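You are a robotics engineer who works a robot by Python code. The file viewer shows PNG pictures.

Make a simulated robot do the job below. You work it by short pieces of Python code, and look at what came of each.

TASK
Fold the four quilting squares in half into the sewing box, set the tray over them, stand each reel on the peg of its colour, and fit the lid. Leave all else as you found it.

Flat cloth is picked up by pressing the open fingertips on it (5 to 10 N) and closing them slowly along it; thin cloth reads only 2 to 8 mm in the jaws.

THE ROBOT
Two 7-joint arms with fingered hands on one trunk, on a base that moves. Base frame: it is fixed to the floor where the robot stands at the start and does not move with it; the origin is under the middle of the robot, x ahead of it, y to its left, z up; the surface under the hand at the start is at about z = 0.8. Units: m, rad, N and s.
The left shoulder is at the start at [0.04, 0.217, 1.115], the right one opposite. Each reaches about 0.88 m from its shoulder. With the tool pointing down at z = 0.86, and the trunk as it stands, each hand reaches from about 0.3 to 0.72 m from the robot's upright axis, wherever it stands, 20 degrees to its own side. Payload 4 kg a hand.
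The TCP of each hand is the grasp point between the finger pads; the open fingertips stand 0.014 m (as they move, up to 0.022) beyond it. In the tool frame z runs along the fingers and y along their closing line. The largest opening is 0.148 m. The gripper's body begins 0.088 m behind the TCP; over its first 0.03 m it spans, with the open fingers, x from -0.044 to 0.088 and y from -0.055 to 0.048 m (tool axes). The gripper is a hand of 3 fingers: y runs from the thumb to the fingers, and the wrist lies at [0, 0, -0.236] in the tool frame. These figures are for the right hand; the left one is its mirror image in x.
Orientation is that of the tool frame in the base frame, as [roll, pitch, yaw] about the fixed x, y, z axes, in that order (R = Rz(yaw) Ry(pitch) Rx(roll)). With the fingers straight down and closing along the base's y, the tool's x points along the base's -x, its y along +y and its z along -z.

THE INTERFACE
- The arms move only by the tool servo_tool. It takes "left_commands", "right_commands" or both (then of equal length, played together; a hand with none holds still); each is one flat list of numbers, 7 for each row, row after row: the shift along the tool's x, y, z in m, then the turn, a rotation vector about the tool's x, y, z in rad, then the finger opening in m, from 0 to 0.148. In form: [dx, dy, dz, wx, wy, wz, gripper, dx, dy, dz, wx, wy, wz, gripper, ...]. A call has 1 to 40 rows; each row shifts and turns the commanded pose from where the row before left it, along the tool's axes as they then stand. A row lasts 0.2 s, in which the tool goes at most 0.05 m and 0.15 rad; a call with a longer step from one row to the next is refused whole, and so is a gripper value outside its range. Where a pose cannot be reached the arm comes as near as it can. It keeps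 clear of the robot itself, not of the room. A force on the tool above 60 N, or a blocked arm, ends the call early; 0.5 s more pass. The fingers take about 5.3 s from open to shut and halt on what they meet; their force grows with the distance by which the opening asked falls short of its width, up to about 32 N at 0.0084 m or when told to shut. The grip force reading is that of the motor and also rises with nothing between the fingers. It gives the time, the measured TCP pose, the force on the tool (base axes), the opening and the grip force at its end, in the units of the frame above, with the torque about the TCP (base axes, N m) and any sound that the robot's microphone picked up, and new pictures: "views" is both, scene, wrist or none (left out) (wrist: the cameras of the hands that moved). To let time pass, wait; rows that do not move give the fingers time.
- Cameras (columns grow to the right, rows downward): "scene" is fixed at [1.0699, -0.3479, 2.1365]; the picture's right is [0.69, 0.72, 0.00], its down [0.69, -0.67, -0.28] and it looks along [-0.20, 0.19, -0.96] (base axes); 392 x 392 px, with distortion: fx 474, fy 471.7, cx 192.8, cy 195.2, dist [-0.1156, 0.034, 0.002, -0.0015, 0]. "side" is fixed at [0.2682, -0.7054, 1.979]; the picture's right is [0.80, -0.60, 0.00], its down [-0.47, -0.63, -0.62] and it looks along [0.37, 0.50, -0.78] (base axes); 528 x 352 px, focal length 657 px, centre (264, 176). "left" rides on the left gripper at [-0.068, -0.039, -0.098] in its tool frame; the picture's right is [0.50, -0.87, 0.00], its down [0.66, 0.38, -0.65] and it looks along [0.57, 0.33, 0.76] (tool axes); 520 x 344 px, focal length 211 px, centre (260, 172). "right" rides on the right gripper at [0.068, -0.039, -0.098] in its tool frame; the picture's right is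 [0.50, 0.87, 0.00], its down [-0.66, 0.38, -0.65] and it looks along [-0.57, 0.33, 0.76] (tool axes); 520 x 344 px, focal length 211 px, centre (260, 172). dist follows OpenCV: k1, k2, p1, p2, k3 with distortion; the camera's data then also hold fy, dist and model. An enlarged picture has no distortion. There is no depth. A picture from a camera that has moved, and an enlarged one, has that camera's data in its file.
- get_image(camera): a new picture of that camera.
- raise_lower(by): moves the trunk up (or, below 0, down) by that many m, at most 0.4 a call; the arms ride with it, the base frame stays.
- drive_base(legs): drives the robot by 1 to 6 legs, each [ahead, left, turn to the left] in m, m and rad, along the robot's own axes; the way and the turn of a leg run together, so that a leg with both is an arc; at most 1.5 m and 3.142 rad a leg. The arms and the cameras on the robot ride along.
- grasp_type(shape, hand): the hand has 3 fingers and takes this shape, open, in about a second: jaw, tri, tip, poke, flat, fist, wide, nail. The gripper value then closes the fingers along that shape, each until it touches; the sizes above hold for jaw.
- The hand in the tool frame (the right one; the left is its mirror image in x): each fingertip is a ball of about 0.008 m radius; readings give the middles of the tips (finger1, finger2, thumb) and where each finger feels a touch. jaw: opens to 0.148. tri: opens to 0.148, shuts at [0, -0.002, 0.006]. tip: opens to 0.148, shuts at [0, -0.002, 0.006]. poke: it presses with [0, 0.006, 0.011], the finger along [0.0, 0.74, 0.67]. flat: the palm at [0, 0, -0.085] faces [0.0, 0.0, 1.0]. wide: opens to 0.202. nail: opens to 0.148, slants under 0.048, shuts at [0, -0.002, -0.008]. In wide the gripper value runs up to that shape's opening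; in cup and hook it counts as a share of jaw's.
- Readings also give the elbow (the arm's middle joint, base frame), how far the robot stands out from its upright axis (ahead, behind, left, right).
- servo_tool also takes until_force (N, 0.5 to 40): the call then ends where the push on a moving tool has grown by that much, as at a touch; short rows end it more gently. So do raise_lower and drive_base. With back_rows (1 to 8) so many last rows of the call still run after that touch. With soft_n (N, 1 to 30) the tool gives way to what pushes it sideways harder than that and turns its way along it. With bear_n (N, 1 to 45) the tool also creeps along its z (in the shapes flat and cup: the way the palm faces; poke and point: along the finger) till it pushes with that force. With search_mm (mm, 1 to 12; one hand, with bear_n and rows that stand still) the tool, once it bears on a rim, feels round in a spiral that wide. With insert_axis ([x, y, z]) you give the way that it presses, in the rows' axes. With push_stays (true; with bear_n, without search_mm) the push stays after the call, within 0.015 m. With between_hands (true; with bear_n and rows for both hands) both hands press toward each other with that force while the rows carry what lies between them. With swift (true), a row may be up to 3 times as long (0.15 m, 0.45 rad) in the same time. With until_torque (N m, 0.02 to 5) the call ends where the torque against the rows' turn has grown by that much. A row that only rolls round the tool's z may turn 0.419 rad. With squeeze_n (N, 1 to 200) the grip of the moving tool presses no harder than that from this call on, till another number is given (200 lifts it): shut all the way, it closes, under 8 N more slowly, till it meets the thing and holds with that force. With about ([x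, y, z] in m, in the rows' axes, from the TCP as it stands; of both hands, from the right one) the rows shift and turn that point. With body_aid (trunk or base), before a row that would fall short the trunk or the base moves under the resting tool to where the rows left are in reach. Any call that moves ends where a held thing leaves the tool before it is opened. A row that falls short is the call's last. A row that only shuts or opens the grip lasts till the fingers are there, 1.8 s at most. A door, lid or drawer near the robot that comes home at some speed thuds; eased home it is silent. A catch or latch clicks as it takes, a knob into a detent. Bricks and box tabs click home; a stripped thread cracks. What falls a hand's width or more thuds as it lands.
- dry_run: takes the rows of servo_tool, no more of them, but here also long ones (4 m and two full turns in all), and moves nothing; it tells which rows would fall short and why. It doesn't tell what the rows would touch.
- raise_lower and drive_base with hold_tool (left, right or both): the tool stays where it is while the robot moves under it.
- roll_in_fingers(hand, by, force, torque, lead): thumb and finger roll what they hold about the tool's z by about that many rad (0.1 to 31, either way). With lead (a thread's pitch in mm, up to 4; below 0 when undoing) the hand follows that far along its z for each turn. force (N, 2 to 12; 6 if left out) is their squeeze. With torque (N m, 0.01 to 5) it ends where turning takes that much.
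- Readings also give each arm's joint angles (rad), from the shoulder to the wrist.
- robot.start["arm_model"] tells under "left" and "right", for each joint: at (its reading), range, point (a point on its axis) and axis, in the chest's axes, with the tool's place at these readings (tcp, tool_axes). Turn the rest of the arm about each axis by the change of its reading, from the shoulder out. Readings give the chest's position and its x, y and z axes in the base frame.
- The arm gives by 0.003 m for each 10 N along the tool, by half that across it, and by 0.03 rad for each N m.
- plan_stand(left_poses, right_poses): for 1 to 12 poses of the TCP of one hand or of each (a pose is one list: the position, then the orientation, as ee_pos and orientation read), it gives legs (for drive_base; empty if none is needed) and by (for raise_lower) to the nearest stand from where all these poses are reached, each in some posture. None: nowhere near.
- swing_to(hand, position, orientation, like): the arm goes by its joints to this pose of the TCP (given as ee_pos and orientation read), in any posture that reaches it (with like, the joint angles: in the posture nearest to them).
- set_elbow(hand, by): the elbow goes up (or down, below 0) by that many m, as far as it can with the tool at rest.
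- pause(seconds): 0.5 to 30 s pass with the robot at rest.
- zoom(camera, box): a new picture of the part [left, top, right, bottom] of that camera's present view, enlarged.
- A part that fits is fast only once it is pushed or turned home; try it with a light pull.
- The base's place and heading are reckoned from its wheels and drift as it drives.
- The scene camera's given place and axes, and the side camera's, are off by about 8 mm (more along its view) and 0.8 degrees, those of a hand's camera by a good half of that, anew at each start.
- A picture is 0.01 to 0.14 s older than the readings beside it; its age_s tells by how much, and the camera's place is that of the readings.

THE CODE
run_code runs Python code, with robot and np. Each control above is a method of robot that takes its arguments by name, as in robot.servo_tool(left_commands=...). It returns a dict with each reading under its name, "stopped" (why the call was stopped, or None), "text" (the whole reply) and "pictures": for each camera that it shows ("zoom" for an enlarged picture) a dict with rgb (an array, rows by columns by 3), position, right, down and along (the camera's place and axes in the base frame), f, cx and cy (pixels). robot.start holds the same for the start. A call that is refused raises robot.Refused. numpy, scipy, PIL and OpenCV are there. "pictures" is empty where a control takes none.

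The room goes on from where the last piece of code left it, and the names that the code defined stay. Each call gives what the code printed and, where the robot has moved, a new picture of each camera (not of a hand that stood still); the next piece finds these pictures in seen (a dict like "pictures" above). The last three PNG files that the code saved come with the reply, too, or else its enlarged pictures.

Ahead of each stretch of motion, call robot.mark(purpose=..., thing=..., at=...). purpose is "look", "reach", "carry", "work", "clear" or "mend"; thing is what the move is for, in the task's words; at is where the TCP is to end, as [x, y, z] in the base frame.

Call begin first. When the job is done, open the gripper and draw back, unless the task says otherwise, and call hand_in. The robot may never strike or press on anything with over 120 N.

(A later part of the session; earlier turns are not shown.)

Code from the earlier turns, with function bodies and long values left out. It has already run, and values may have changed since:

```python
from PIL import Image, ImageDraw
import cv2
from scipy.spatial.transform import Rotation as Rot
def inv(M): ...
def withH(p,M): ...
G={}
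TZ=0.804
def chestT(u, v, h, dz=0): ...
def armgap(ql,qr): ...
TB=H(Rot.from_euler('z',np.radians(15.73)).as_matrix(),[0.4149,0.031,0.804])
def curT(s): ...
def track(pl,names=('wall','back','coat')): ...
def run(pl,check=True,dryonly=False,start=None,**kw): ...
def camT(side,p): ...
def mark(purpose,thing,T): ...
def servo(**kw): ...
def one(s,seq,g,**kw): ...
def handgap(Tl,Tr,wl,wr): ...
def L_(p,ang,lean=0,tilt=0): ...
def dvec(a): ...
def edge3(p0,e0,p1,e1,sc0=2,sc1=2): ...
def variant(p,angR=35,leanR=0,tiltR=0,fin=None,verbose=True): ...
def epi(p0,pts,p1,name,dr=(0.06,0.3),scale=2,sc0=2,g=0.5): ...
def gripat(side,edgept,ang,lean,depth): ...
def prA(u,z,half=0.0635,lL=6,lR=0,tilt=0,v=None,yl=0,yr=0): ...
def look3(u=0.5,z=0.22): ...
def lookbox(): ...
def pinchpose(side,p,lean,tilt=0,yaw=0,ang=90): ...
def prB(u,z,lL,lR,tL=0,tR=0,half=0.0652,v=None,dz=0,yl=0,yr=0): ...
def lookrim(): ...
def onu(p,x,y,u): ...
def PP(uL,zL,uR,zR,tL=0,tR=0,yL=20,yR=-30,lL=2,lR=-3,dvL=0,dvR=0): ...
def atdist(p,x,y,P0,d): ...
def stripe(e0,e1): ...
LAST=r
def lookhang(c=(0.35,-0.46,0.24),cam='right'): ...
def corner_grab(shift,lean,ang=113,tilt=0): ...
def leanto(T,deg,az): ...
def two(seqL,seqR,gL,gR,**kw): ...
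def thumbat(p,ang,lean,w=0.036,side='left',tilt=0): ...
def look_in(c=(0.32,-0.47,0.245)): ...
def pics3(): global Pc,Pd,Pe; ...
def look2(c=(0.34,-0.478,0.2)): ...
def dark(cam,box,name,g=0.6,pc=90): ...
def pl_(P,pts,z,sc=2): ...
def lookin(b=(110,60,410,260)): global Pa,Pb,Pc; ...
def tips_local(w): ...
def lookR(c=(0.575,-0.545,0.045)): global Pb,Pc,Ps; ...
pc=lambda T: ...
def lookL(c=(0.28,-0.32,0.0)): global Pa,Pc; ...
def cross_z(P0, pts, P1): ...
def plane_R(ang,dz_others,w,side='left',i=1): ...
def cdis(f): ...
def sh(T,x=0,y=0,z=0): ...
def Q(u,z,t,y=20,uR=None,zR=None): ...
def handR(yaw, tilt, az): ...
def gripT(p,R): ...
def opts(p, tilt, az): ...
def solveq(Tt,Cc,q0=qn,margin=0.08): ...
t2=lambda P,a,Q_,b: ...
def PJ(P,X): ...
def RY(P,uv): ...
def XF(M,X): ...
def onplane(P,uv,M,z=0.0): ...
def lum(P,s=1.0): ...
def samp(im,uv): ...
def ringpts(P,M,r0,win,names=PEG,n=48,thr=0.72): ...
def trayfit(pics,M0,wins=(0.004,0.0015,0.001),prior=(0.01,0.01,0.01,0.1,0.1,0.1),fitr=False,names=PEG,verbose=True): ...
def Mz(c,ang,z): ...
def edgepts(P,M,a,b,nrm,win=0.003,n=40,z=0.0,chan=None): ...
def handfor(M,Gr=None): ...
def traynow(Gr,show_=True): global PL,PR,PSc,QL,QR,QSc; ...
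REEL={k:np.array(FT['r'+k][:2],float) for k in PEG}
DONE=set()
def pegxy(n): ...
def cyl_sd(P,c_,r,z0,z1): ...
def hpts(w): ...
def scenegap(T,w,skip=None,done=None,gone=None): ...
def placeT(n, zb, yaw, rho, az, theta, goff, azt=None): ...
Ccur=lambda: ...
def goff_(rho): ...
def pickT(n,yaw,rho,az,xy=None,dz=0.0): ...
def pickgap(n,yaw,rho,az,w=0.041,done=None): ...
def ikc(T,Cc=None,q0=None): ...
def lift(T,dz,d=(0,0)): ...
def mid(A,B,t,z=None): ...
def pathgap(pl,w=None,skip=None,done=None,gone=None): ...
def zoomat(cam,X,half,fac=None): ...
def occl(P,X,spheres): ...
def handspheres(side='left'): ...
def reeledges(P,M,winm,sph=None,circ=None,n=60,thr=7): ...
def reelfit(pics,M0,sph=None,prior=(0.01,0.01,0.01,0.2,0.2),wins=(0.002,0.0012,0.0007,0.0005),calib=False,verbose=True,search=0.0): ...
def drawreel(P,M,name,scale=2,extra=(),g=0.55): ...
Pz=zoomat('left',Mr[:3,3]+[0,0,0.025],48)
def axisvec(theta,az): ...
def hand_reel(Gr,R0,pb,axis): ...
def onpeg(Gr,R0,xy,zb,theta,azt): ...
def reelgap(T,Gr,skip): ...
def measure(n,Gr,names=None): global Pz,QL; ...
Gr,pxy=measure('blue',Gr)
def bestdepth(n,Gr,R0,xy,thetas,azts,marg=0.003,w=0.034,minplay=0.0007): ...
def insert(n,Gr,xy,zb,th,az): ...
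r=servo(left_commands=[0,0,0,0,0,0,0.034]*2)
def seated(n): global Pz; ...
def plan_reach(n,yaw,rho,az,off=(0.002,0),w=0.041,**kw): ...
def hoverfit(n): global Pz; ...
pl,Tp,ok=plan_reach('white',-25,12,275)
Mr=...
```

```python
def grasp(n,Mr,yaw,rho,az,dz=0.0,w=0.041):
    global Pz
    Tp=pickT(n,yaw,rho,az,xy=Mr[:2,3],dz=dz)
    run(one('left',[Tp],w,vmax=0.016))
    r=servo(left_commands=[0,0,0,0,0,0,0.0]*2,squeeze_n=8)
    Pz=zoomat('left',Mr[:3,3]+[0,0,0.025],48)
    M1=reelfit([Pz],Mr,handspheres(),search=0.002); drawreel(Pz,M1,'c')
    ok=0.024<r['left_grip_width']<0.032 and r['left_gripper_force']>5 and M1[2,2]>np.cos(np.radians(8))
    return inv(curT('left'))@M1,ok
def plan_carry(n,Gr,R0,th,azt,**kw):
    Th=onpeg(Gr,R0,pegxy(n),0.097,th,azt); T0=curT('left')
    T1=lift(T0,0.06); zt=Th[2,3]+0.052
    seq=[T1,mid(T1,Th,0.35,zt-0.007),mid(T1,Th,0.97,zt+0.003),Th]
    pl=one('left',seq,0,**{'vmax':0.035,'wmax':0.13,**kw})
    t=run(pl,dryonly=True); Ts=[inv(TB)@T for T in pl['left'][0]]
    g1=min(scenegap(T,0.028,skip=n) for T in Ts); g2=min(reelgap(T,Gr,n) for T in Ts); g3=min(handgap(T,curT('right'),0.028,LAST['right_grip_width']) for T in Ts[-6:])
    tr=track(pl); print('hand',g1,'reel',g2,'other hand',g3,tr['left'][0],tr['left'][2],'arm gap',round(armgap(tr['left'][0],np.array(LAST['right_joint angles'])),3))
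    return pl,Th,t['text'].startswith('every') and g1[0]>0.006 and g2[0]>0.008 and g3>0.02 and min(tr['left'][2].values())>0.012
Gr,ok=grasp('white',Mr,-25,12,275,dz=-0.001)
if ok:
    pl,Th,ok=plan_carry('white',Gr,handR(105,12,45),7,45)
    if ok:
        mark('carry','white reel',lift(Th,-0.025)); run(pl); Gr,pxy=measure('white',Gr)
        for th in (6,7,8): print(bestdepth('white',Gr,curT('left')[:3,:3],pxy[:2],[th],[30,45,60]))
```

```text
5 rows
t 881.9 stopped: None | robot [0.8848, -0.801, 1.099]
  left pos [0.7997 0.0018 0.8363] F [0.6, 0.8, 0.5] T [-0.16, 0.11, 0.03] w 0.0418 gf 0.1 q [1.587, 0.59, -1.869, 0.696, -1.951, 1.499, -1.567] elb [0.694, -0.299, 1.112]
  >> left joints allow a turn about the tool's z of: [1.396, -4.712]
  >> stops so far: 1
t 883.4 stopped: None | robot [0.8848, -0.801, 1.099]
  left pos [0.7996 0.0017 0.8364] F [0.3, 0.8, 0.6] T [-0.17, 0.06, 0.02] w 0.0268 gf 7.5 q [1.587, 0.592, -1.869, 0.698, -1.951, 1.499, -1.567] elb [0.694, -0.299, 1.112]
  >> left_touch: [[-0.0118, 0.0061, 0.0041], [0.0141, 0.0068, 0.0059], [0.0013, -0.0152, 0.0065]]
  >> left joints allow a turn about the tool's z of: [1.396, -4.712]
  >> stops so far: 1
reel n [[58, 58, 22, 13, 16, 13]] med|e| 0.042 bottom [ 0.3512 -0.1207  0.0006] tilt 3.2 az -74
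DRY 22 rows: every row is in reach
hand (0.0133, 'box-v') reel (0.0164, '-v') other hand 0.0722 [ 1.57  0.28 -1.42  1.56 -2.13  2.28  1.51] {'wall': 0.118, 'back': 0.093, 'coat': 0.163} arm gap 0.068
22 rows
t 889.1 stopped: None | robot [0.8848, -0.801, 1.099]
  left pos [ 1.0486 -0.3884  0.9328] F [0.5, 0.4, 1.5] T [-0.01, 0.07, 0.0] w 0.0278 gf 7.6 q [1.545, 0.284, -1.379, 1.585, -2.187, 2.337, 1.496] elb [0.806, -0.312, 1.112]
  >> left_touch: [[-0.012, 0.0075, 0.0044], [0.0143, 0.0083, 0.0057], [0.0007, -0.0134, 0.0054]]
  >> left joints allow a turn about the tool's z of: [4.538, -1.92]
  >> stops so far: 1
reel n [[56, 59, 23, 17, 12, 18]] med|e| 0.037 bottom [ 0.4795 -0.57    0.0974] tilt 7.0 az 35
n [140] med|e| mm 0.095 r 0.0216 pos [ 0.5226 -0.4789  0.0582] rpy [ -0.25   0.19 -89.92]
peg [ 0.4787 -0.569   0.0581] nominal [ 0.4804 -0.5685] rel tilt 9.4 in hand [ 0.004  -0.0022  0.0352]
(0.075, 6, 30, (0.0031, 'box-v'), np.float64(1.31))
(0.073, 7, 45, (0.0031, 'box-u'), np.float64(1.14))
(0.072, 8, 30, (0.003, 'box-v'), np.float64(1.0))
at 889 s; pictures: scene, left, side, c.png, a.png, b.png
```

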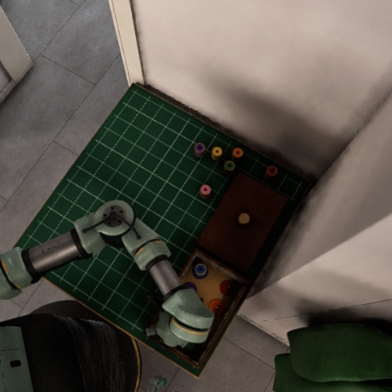

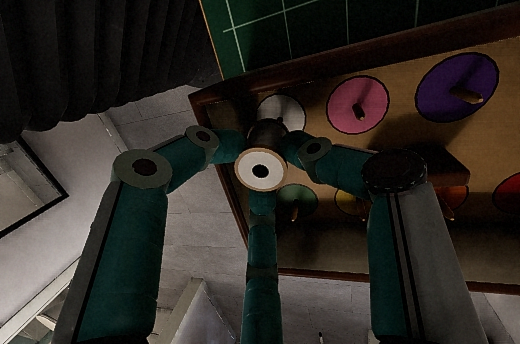

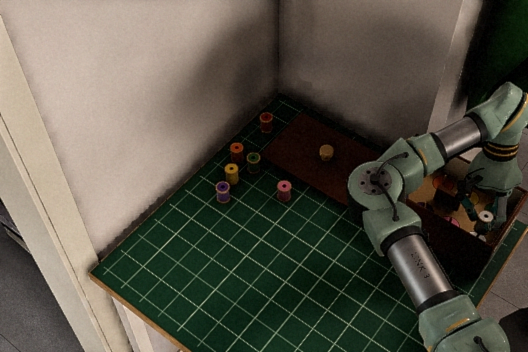

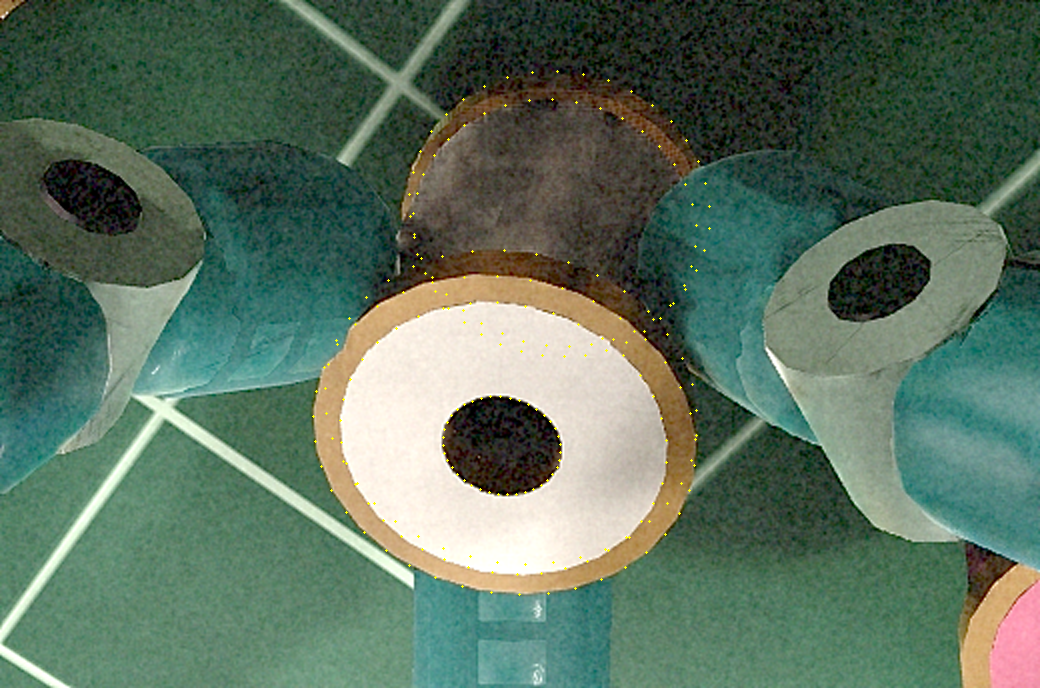

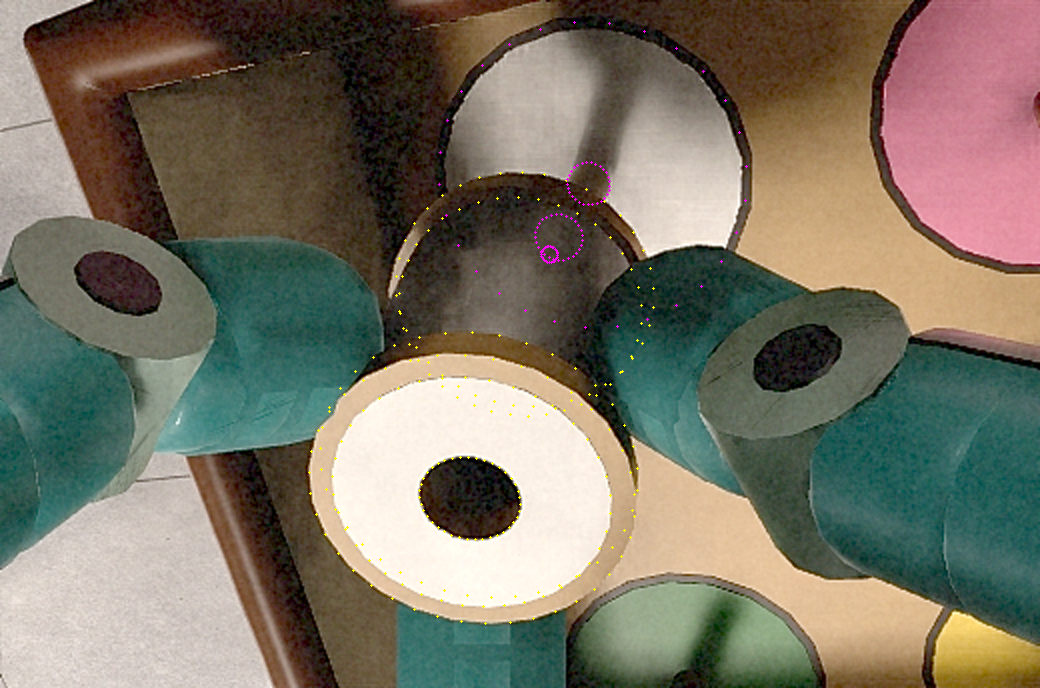

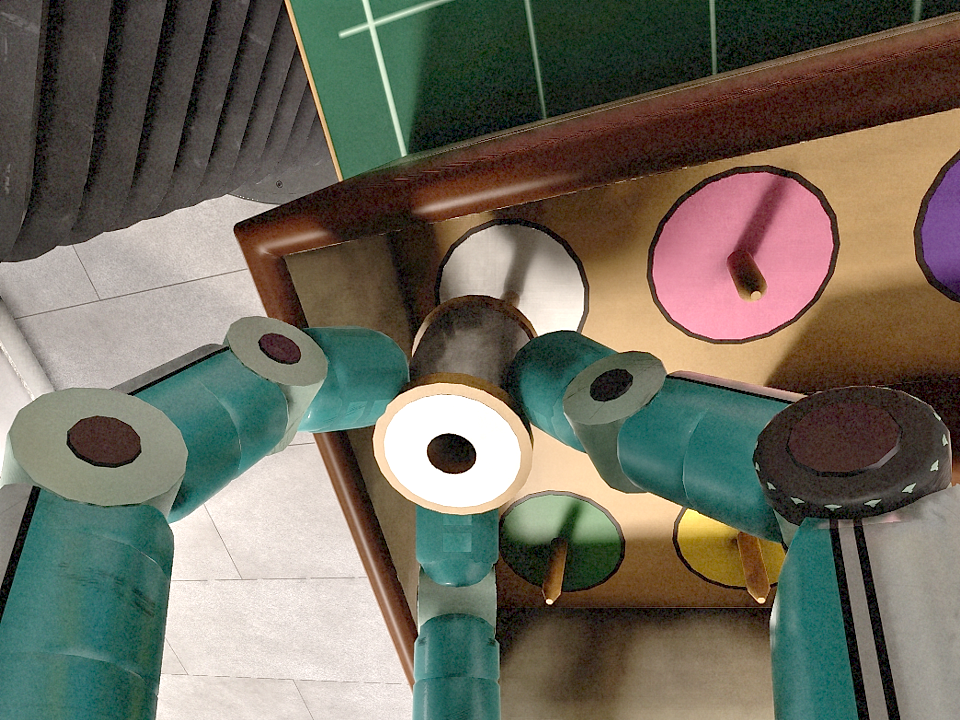

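```python
def release(n,Gr,zb,w=0.034):
    Gr2,p2=measure(n,Gr); Mr=curT('left')@Gr2; ax=Mr[:3,2]; q=Mr[:3,3]+ax*(0.078-Mr[2,3])/ax[2]
    off=np.linalg.norm(q[:2]-p2[:2]); print('axis off peg mm',round(off*1000,2),'bottom above tray mm',round((Mr[2,3]-p2[2])*1000,1))
    if off<0.002 and Mr[2,3]-p2[2]<zb-0.0575+0.003:
        mark('clear',n+' reel',lift(curT('left'),0.055))
        r=servo(left_commands=[0,0,0,0,0,0,w]*2)
        Ms=seated(n)
        if abs(Ms[2,3]-p2[2])<0.002 and Ms[2,2]>0.999: DONE.add(n)
    print('DONE',DONE)
r=insert('white',Gr,pxy[:2],0.0722,7.5,42)
if r['stopped'] is None: release('white',Gr,0.0722)
```

```text
8 rows
t 891.1 stopped: None | robot [0.8848, -0.801, 1.099]
  left pos [ 1.0466 -0.3872  0.9078] F [1.2, 0.7, 0.9] T [-0.06, 0.18, -0.02] w 0.0274 gf 7.6 q [1.48, 0.297, -1.365, 1.597, -2.225, 2.316, 1.503] elb [0.801, -0.312, 1.089]
  >> left_touch: [[-0.0118, 0.008, 0.0044], [0.0135, 0.0083, 0.0068], [0.0014, -0.0145, 0.0053]]
  >> left joints allow a turn about the tool's z of: [4.538, -1.92]
  >> stops so far: 1
err [-0.0004  0.0004  0.0002]
reel n [[52, 60, 22, 13, 8, 9]] med|e| 0.036 bottom [ 0.4782 -0.5684  0.0721] tilt 5.7 az 37
n [114] med|e| mm 0.101 r 0.0216 pos [ 0.5225 -0.4791  0.0581] rpy [ -0.29   0.32 -89.92]
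peg [ 0.4786 -0.5692  0.0578] nominal [ 0.4804 -0.5685] rel tilt 11.0 in hand [ 0.0043 -0.0026  0.0353]
axis off peg mm 1.14 bottom above tray mm 14.4
t 892.5 stopped: None | robot [0.8848, -0.801, 1.099]
  left pos [ 1.0466 -0.3875  0.9079] F [1.1, 0.3, 0.8] T [-0.02, 0.17, -0.03] w 0.0344 gf 0.1 q [1.48, 0.297, -1.363, 1.597, -2.227, 2.316, 1.501] elb [0.801, -0.312, 1.089]
  >> left joints allow a turn about the tool's z of: [4.538, -1.92]
  >> stops so far: 1
reel n [[47, 54, 19, 12, 13, 11]] med|e| 0.032 bottom [ 0.479  -0.5699  0.058 ] tilt 0.1 az -16
white off peg mm [-1.5 -1.4] z 0.058
DONE {'blue', 'white'}
at 893 s; pictures: scene, left, side, b.png, a.png
```

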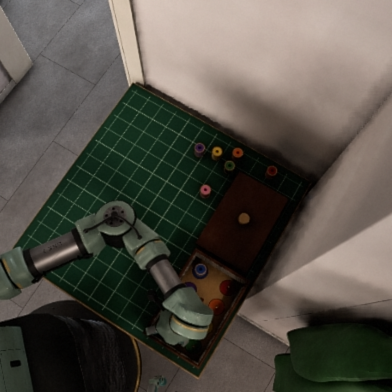

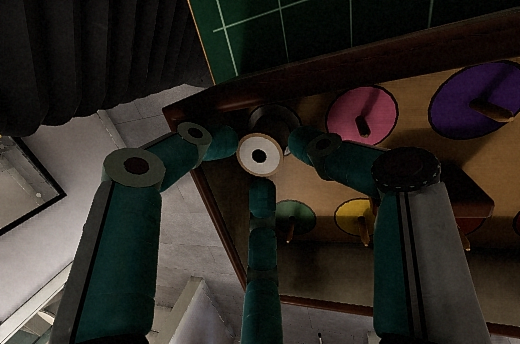

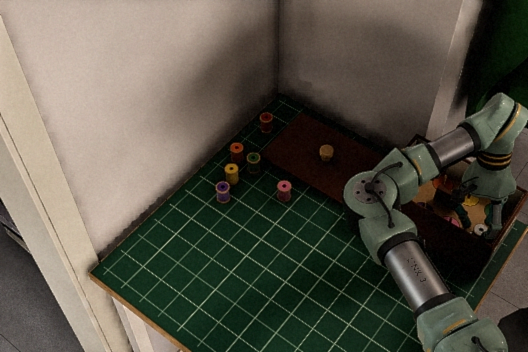

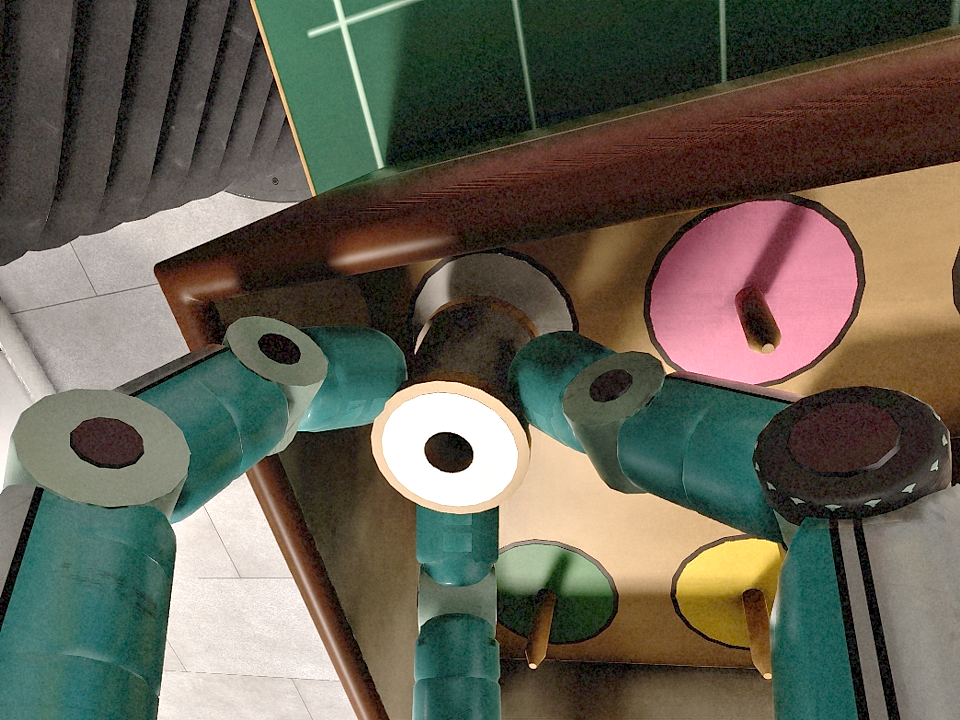

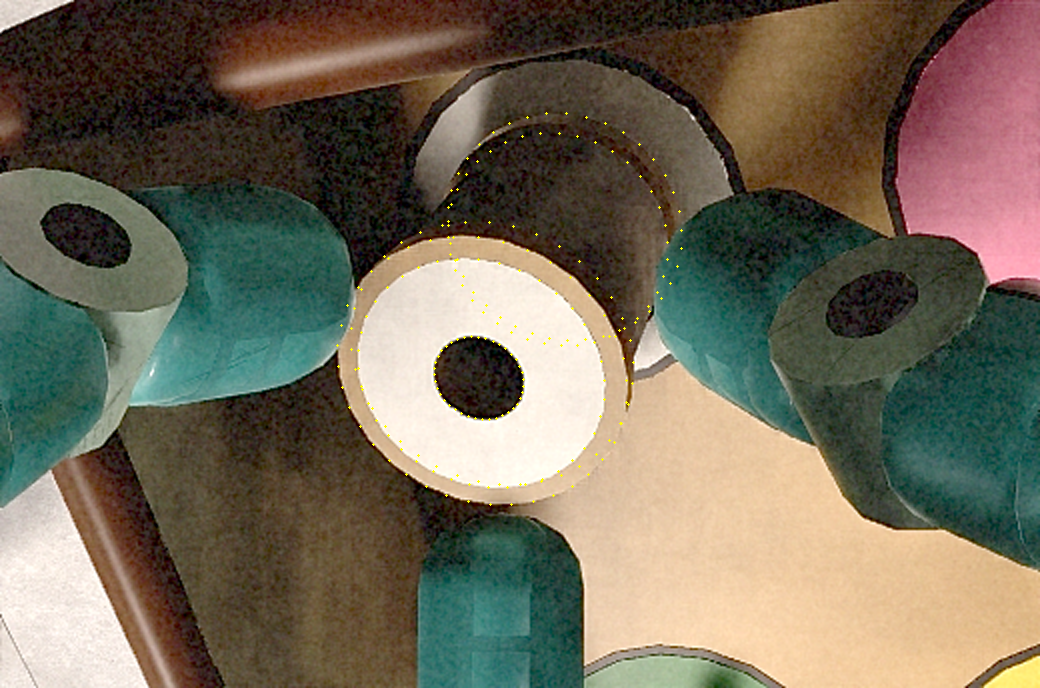

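```python
import time
def depth_nom(n,yaw,rho,az,th,azt,done,marg=0.003,w=0.034):
    Gr_=inv(gripT((0,0,goff_(rho)),handR(yaw,rho,az))); R0=handR(yaw,rho,az)
    lo,hi=0.0575,0.09
    if scenegap(onpeg(Gr_,R0,pegxy(n),hi,th,azt),w,skip=n,done=done)[0]<marg: return 9
    for _ in range(5):
        m=(lo+hi)/2
        if scenegap(onpeg(Gr_,R0,pegxy(n),m,th,azt),w,skip=n,done=done)[0]>=marg: hi=m
        else: lo=m
    return hi
t0=time.time()
for n,done in (('pink',{'blue','white'}),('purple',{'blue','white','pink'})):
  for rho in (0,6,14):
    res=[]
    for yaw in (-30,-15,0,15,30):
        for az in (range(0,360,45) if rho else [0]):
            for th,azt in [(0,0),(4,0),(4,90),(4,180),(4,270)]:
                res.append((round(depth_nom(n,yaw,rho,az,th,azt,done),4),yaw,az,th,azt))
    res.sort(); print(n,rho,res[:7],round(time.time()-t0))
```

```text
pink 0 [(0.0666, 0, 0, 0, 0), (0.0677, 0, 0, 4, 90), (0.0677, 0, 0, 4, 270), (0.0707, 0, 0, 4, 0), (0.0768, -15, 0, 4, 0), (0.0768, 15, 0, 4, 0), (0.0778, 0, 0, 4, 180)] 0
pink 6 [(0.0687, 0, 90, 4, 270), (0.0687, 0, 270, 4, 90), (0.0697, 0, 180, 4, 0), (0.0707, 0, 45, 0, 0), (0.0707, 0, 45, 4, 270), (0.0707, 0, 90, 0, 0), (0.0707, 0, 135, 4, 0)] 1
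pink 14 [(0.0737, -15, 45, 4, 0), (0.0748, -15, 0, 4, 90), (0.0748, -15, 45, 4, 90), (0.0748, 15, 315, 4, 270), (0.0758, -15, 0, 4, 0), (0.0758, -15, 90, 4, 0), (0.0758, 0, 0, 4, 180)] 2
purple 0 [(0.0687, 0, 0, 0, 0), (0.0707, 0, 0, 4, 0), (0.0717, 0, 0, 4, 90), (0.0717, 0, 0, 4, 270), (0.0768, -15, 0, 4, 0), (0.0768, 15, 0, 4, 0), (0.0788, 0, 0, 4, 180)] 2
purple 6 [(0.0697, 0, 180, 4, 0), (0.0707, 0, 45, 0, 0), (0.0707, 0, 45, 4, 90), (0.0707, 0, 135, 4, 0), (0.0707, 0, 225, 4, 0), (0.0707, 0, 315, 4, 90), (0.0717, 0, 0, 0, 0)] 3
purple 14 [(0.0748, 15, 0, 4, 270), (0.0748, 15, 315, 4, 0), (0.0758, -15, 45, 4, 90), (0.0758, -15, 90, 4, 0), (0.0758, 0, 0, 4, 180), (0.0758, 0, 45, 4, 90), (0.0758, 0, 90, 4, 0)] 4
at 893 s; pictures: none, as the robot has not moved
```

```python
pl,Tp,ok=plan_reach('pink',112,4,245)
if ok:
    mark('reach','pink reel',Tp); run(pl); Mr=hoverfit('pink')
```

```text
DRY 14 rows: every row is in reach
gaps [(0.0074, 'Rwhite'), (0.0254, 'box-u'), (0.0341, 'box-u')] (0.0206, 'box+v') pick (0.0218, 'lid') [ 1.54  0.61 -1.47  0.78 -2.28  1.88  0.7 ] {'wall': 0.174, 'back': 0.11, 'coat': 0.162}
14 rows
t 896.5 stopped: None | robot [0.8848, -0.801, 1.099]
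  left pos [ 0.8331 -0.043   0.8843] F [0.7, 0.4, 0.5] T [-0.09, 0.13, 0.02] w 0.0422 gf 0.1 q [1.555, 0.632, -1.485, 0.827, -2.269, 1.888, 0.719] elb [0.68, -0.3, 1.112]
  >> left joints allow a turn about the tool's z of: [3.84, -2.443]
  >> stops so far: 1
reel n [[49, 52, 25, 18, 23, 21]] med|e| 0.04 bottom [ 0.3685 -0.1745 -0.0003] tilt 0.0 az -167
shift mm [-0.1  0.4]
at 897 s; pictures: scene, left, side, a.png
```

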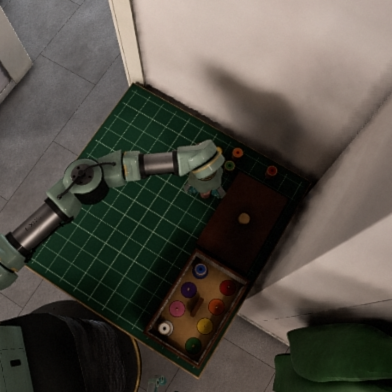

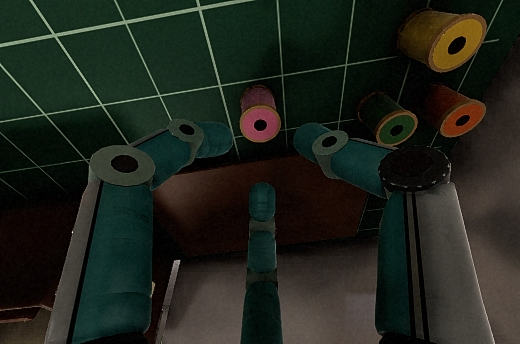

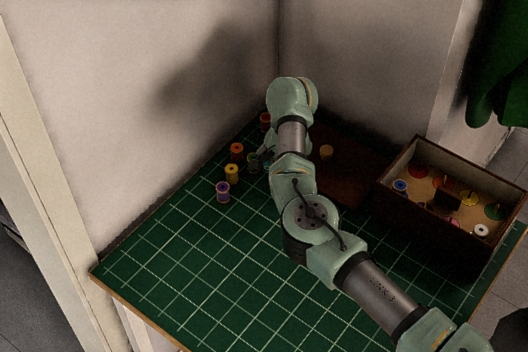

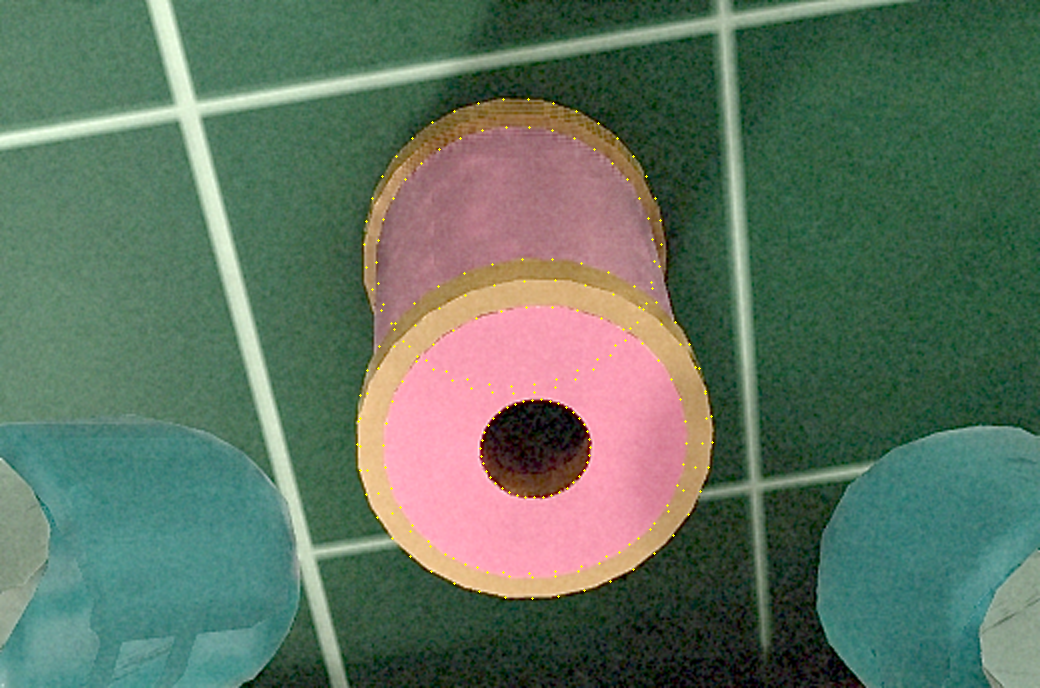

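```python
def options(n,Gr,ths=(0,2,4),azs=(0,90,180,270),dys=(0,)):
    out=[]
    for dy in dys:
        Rn=Rot.from_euler('z',dy,degrees=True).as_matrix()@curT('left')[:3,:3]
        for th in ths:
            b=bestdepth(n,Gr,Rn,pegxy(n),[th],azs)
            print(dy,b)
Gr,ok=grasp('pink',Mr,112,4,245,dz=-0.0005)
if ok:
    pl,Th,ok=plan_carry('pink',Gr,handR(120,2,253),2,73)
    if ok:
        mark('carry','pink reel',lift(Th,-0.028)); run(pl); Gr,pxy=measure('pink',Gr)
        options('pink',Gr,azs=range(0,360,45))
```

```text
5 rows
t 897.9 stopped: None | robot [0.8848, -0.801, 1.099]
  left pos [ 0.831  -0.0436  0.8397] F [0.0, 0.5, 1.0] T [-0.08, 0.01, 0.0] w 0.0422 gf 0.0 q [1.468, 0.639, -1.457, 0.841, -2.265, 1.794, 0.78] elb [0.677, -0.301, 1.086]
  >> left joints allow a turn about the tool's z of: [3.84, -2.443]
  >> stops so far: 1
t 899.3 stopped: None | robot [0.8848, -0.801, 1.099]
  left pos [ 0.8312 -0.0432  0.8388] F [0.4, 0.6, 1.0] T [-0.1, 0.08, 0.02] w 0.0248 gf 8.2 q [1.466, 0.637, -1.457, 0.838, -2.265, 1.792, 0.778] elb [0.678, -0.301, 1.086]
  >> left_touch: [[-0.0127, 0.0085, 0.0056], [0.0129, 0.0075, 0.0062], [0.0007, -0.0135, 0.0065]]
  >> left joints allow a turn about the tool's z of: [3.84, -2.443]
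  >> stops so far: 1
reel n [[55, 53, 22, 12, 18, 22]] med|e| 0.041 bottom [ 0.3691 -0.1749 -0.0004] tilt 1.5 az -132
DRY 16 rows: every row is in reach
hand (0.0153, 'box-u') reel (0.0169, '-u') other hand 0.1091 [ 1.55  0.41 -1.35  1.74 -2.38  2.25  1.79] {'wall': 0.173, 'back': 0.14, 'coat': 0.211} arm gap 0.096
16 rows
t 904.0 stopped: None | robot [0.8848, -0.801, 1.099]
  left pos [ 1.0282 -0.332   0.9353] F [0.0, 0.2, 0.6] T [-0.03, 0.02, 0.01] w 0.0248 gf 8.2 q [1.527, 0.421, -1.326, 1.772, -2.405, 2.274, 1.785] elb [0.757, -0.302, 1.111]
  >> left_touch: [[-0.0124, 0.0084, 0.0068], [0.013, 0.0082, 0.0062], [-0.0006, -0.0145, 0.0057]]
  >> left joints allow a turn about the tool's z of: [5.061, -1.571]
  >> stops so far: 1
reel n [[52, 55, 24, 10, 14, 17]] med|e| 0.043 bottom [ 0.4789 -0.5086  0.0963] tilt 2.0 az 78
n [109] med|e| mm 0.121 r 0.0216 pos [ 0.5226 -0.4794  0.0574] rpy [  0.13   0.25 -89.89]
peg [ 0.4787 -0.5095  0.0571] nominal [ 0.4803 -0.5085] rel tilt 2.7 in hand [-0.0015  0.0021  0.0385]
0 (0.072, 0, 0, (0.003, 'box-u'), np.float64(1.6))
0 (0.07, 2, 315, (0.0031, 'handle'), np.float64(1.42))
0 (0.07, 4, 90, (0.003, 'box-u'), np.float64(1.24))
at 904 s; pictures: scene, left, side, c.png, a.png, b.png
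```

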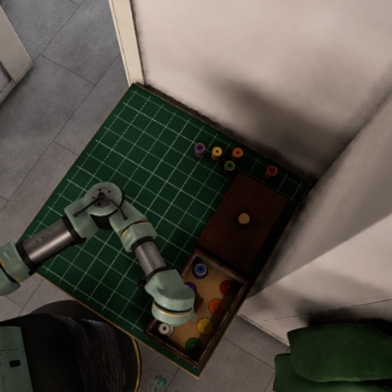

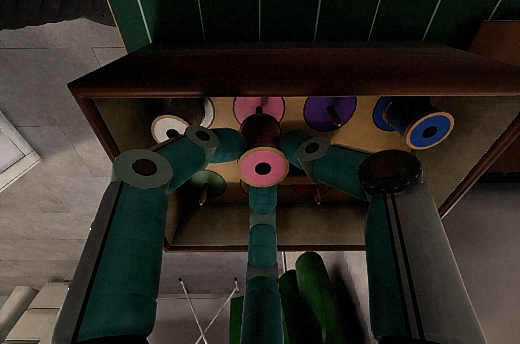

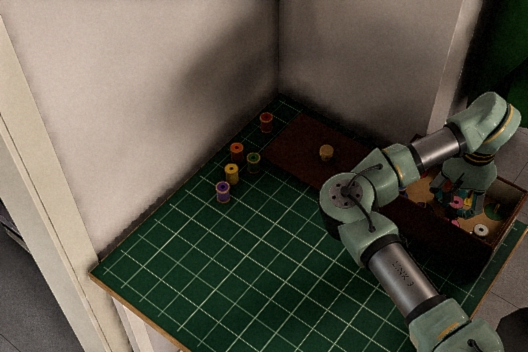

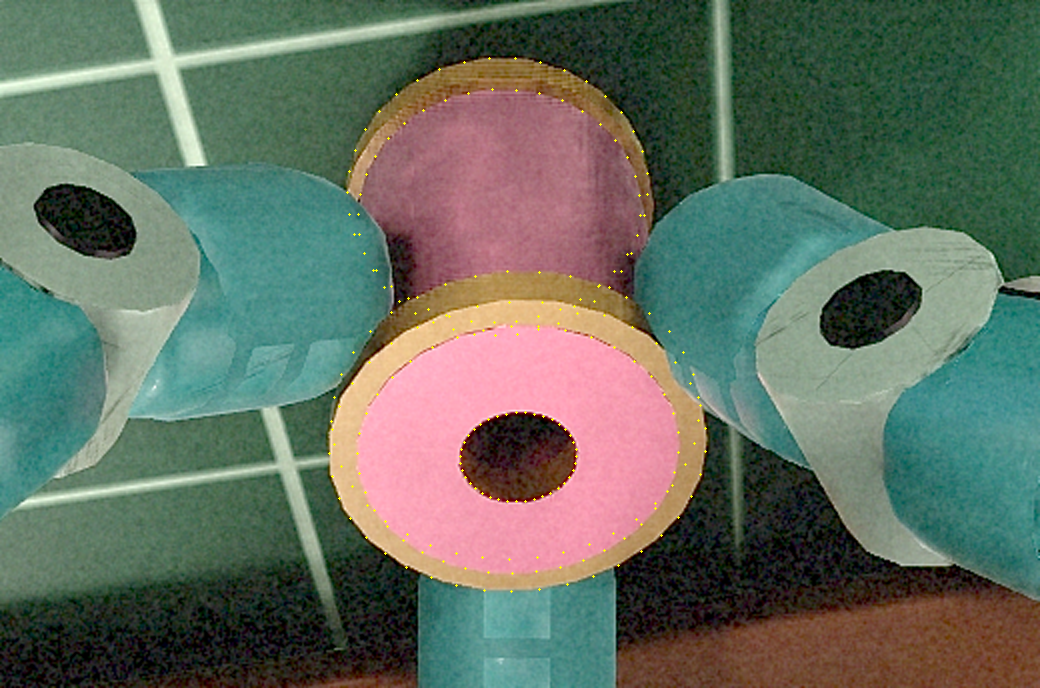

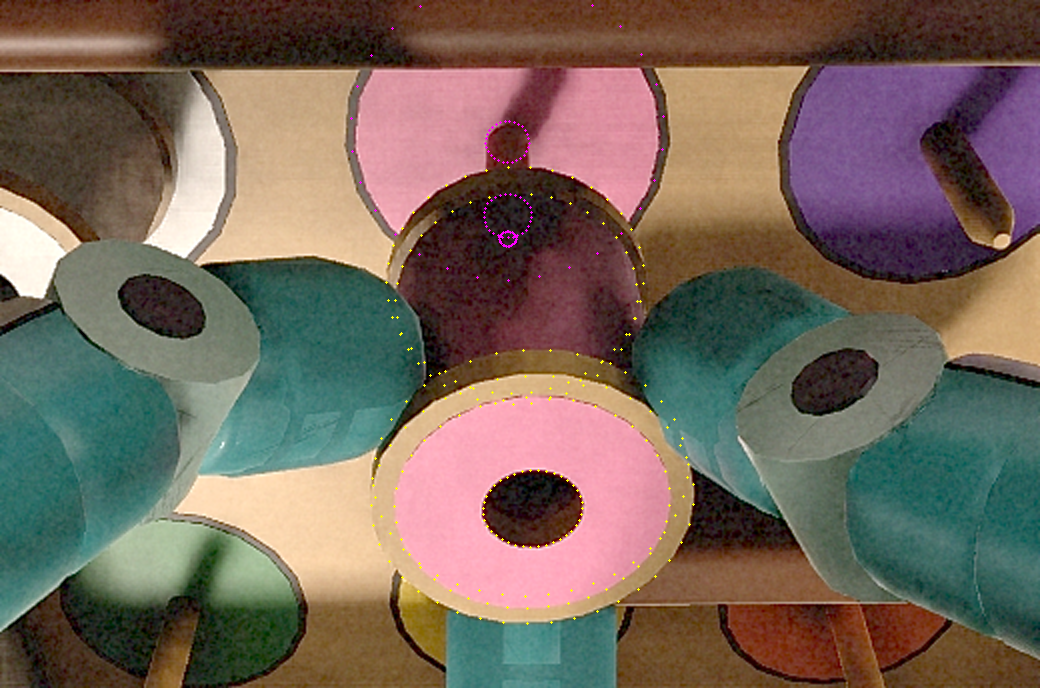

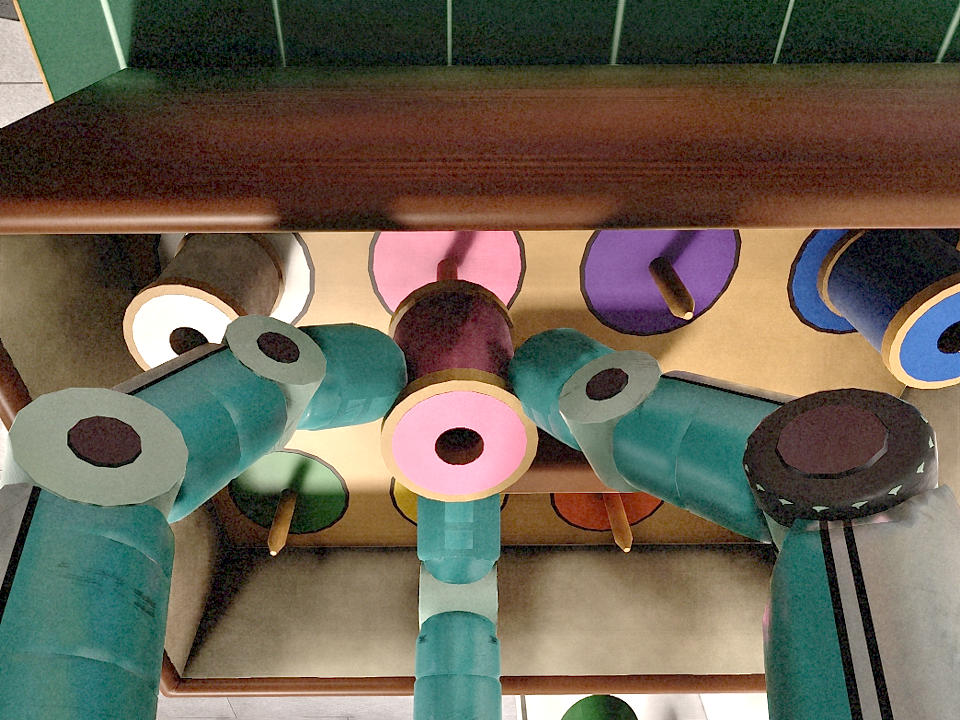

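```python
r=insert('pink',Gr,pxy[:2],0.0695,2,30)
if r['stopped'] is None: release('pink',Gr,0.0695)
```

```text
8 rows
t 906.2 stopped: None | robot [0.8848, -0.801, 1.099]
  left pos [ 1.0293 -0.333   0.9093] F [0.3, 0.6, 0.8] T [-0.09, 0.06, 0.02] w 0.0251 gf 8.1 q [1.492, 0.405, -1.365, 1.766, -2.436, 2.253, 1.805] elb [0.763, -0.304, 1.098]
  >> left_touch: [[-0.0125, 0.0077, 0.0058], [0.0132, 0.0079, 0.0057], [0.0003, -0.0138, 0.0055]]
  >> left joints allow a turn about the tool's z of: [5.061, -1.396]
  >> stops so far: 1
err [0.0003 0.0003 0.0008]
reel n [[57, 55, 19, 7, 15, 10]] med|e| 0.044 bottom [ 0.4784 -0.5093  0.0704] tilt 2.5 az 24
n [118] med|e| mm 0.118 r 0.0216 pos [ 0.5225 -0.4792  0.0578] rpy [ -0.01  -0.17 -89.82]
peg [ 0.4786 -0.5094  0.0579] nominal [ 0.4803 -0.5085] rel tilt 2.9 in hand [-0.0018  0.002   0.0384]
axis off peg mm 0.24 bottom above tray mm 12.5
t 907.4 stopped: None | robot [0.8848, -0.801, 1.099]
  left pos [ 1.0297 -0.3333  0.9092] F [0.5, 0.6, 0.8] T [-0.09, 0.1, 0.02] w 0.0326 gf 0.1 q [1.492, 0.403, -1.365, 1.766, -2.436, 2.253, 1.805] elb [0.763, -0.304, 1.097]
  >> left joints allow a turn about the tool's z of: [5.061, -1.396]
  >> stops so far: 1
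reel n [[45, 47, 17, 12, 12, 6]] med|e| 0.048 bottom [ 0.4796 -0.5104  0.0578] tilt 0.3 az -9
pink off peg mm [-0.7 -1.9] z 0.0578
DONE {'blue', 'white', 'pink'}
at 907 s; pictures: scene, left, side, b.png, a.png
```

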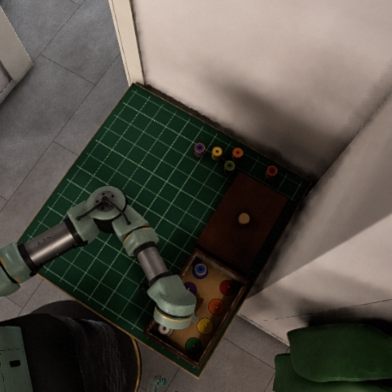

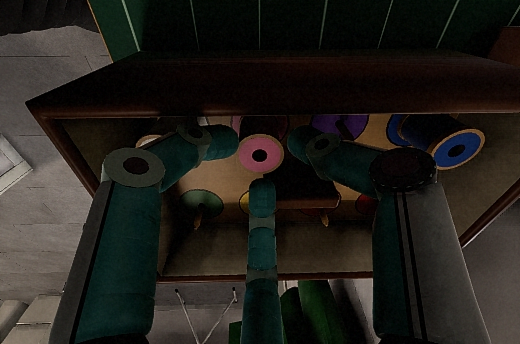

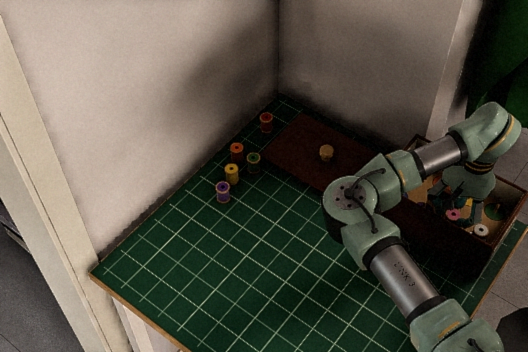

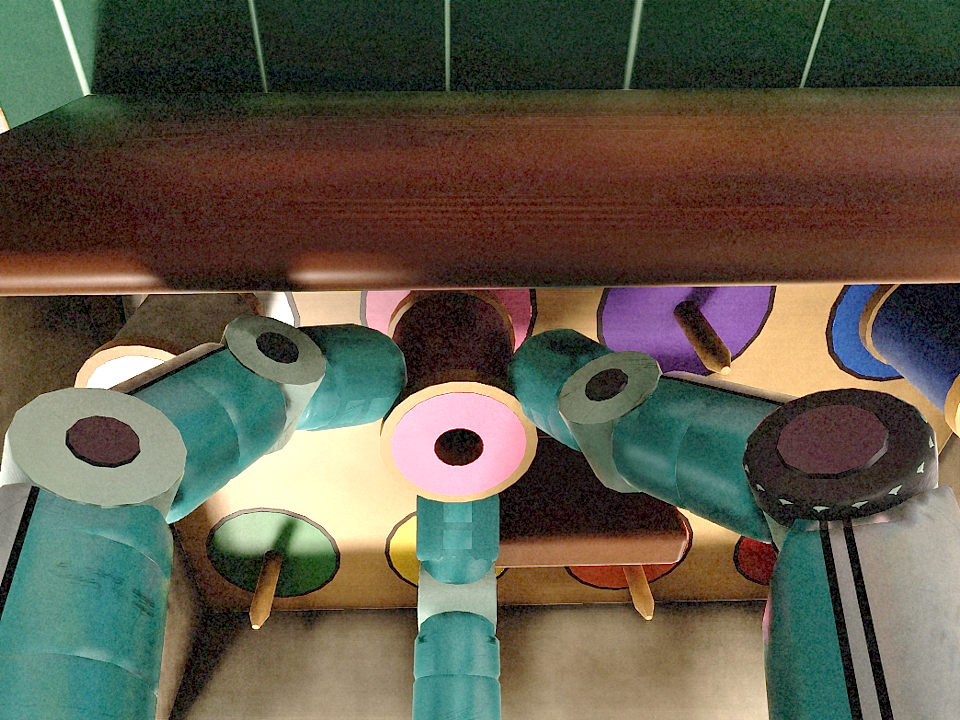

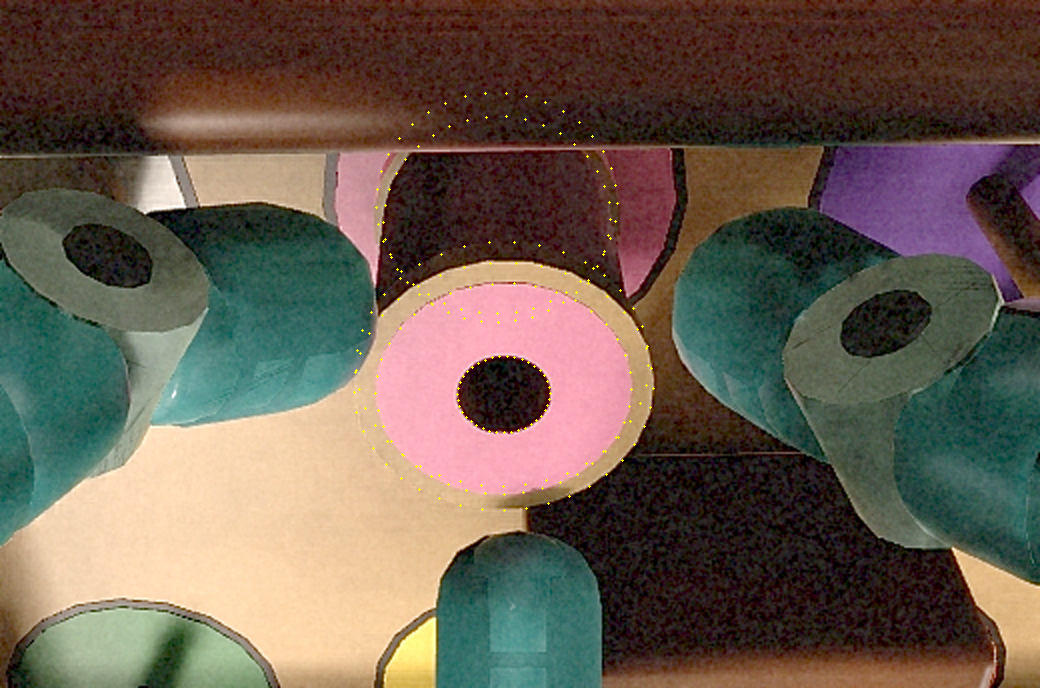

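```python
keys={}
keys['purple']=[pickT('purple',y,4,265) for y in (60,120)]
keys['green']=[pickT('green',y,12,262) for y in (82,-38)]
keys['yellow']=[pickT('yellow',60,8,265)]
keys['orange']=[pickT('orange',80,15,262)]
keys['red']=[pickT('red',75,19,255)]
keys['Ppurple']=[placeT('purple',0.07,120,0,0,0,0.033)[0]]
keys['Pgreen']=[placeT('green',0.072,-45,10,135,7,0.03)[0]]
keys['Hgreen']=[placeT('green',0.15,-45,10,135,7,0.03)[0]]
keys['Pyellow']=[placeT('yellow',0.07,60,4,265,0,0.033)[0]]
keys['lid']=[L_((0.508,-0.191,0.035),110)]
keys['Plid']=[L_((0.524,-0.478,0.155),110)]
for st in [(0.33,-0.917,28),(0.36,-0.917,28),(0.33,-0.917,20),(0.35,-0.917,20),(0.37,-0.917,20),(0.32,-0.917,12)]:
  for dz in (0,-0.07):
    Cc=chestT(*st,dz); out=[]
    for k,Ts in keys.items():
        q,e=solveq(Ts[0],Cc,margin=0.05)
        out.append(f"{k}:{q[3]:.2f}"+('' if e<0.001 else f"!{e:.3f}"))
    print(st,dz,' '.join(out))
print(inv(TB)[:3,3],TZ)
ext=(-0.3,1.6,-1.9,0.2); res_=0.004
U,V=np.meshgrid(np.arange(ext[0],ext[1],res_),np.arange(ext[3],ext[2],-res_)); X=np.c_[U.ravel(),V.ravel(),np.full(U.size,-0.8)]
ims=[]
for cam in ('scene','left'):
    P=robot.get_image(camera=cam)['pictures'][cam]; P=withH(P,G[cam][0] if cam in G and cam=='scene' else camT(cam,P))
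    uv=PJ(P,X); zc=(X-P['position'])@P['along']; uv[zc<0.05]=-99
    im=cv2.remap(P['rgb'],uv[:,0].reshape(U.shape).astype(np.float32),uv[:,1].reshape(U.shape).astype(np.float32),cv2.INTER_LINEAR)
    im=(255*(im/255.)**0.6).astype(np.uint8)
    for u_ in np.arange(0,1.6,0.5): cv2.line(im,(int((u_-ext[0])/res_),0),(int((u_-ext[0])/res_),999),(255,255,0),1)
    for v_ in np.arange(-1.5,0.2,0.5): cv2.line(im,(0,int((ext[3]-v_)/res_)),(999,int((ext[3]-v_)/res_)),(255,255,0),1)
    ims.append(im)
Image.fromarray(np.hstack(ims)).save('a.png')
```

```text
(0.33, -0.917, 28) 0 purple:0.76 green:0.98 yellow:0.72 orange:0.60 red:0.19!0.004 Ppurple:2.27 Pgreen:2.35 Hgreen:2.29 Pyellow:2.21 lid:1.18 Plid:2.20
(0.33, -0.917, 28) -0.07 purple:0.76 green:0.99 yellow:0.72 orange:0.62 red:0.19!0.002 Ppurple:2.21 Pgreen:2.30 Hgreen:2.19 Pyellow:2.15 lid:1.18 Plid:2.11
(0.36, -0.917, 28) 0 purple:0.76 green:1.03 yellow:0.75 orange:0.67 red:0.44 Ppurple:2.33 Pgreen:2.43 Hgreen:2.37 Pyellow:2.30 lid:1.26 Plid:2.28
(0.36, -0.917, 28) -0.07 purple:0.76 green:1.03 yellow:0.75 orange:0.68 red:0.48 Ppurple:2.28 Pgreen:2.38 Hgreen:2.26 Pyellow:2.25 lid:1.26 Plid:2.19
(0.33, -0.917, 20) 0 purple:0.83 green:1.08 yellow:0.82 orange:0.75 red:0.57 Ppurple:2.35 Pgreen:2.45 Hgreen:2.39 Pyellow:2.32 lid:1.30 Plid:2.30
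(0.33, -0.917, 20) -0.07 purple:0.83 green:1.08 yellow:0.82 orange:0.76 red:0.59 Ppurple:2.30 Pgreen:2.40 Hgreen:2.28 Pyellow:2.26 lid:1.30 Plid:2.21
(0.35, -0.917, 20) 0 purple:0.83 green:1.10 yellow:0.83 orange:0.78 red:0.65 Ppurple:2.40 Pgreen:2.46!0.008 Hgreen:2.44 Pyellow:2.38 lid:1.34 Plid:2.35
(0.35, -0.917, 20) -0.07 purple:0.83 green:1.10 yellow:0.83 orange:0.79 red:0.68 Ppurple:2.34 Pgreen:2.45 Hgreen:2.32 Pyellow:2.32 lid:1.34 Plid:2.26
(0.37, -0.917, 20) 0 purple:0.81 green:1.11 yellow:0.83 orange:0.80 red:0.72 Ppurple:2.43 Pgreen:2.46!0.018 Hgreen:2.46!0.005 Pyellow:2.43 lid:1.38 Plid:2.40
(0.37, -0.917, 20) -0.07 purple:0.81 green:1.12 yellow:0.84 orange:0.81 red:0.74 Ppurple:2.37 Pgreen:2.46!0.007 Hgreen:2.37 Pyellow:2.37 lid:1.38 Plid:2.30
(0.32, -0.917, 12) 0 purple:0.85 green:1.11 yellow:0.86 orange:0.81 red:0.69 Ppurple:2.41 Pgreen:2.46!0.010 Hgreen:2.45 Pyellow:2.38 lid:1.36 Plid:2.36
(0.32, -0.917, 12) -0.07 purple:0.85 green:1.12 yellow:0.86 orange:0.82 red:0.71 Ppurple:2.35 Pgreen:2.46 Hgreen:2.33 Pyellow:2.32 lid:1.36 Plid:2.26
[-0.4197  0.0931 -0.8002] 0.804
at 907 s; pictures: a.png
```

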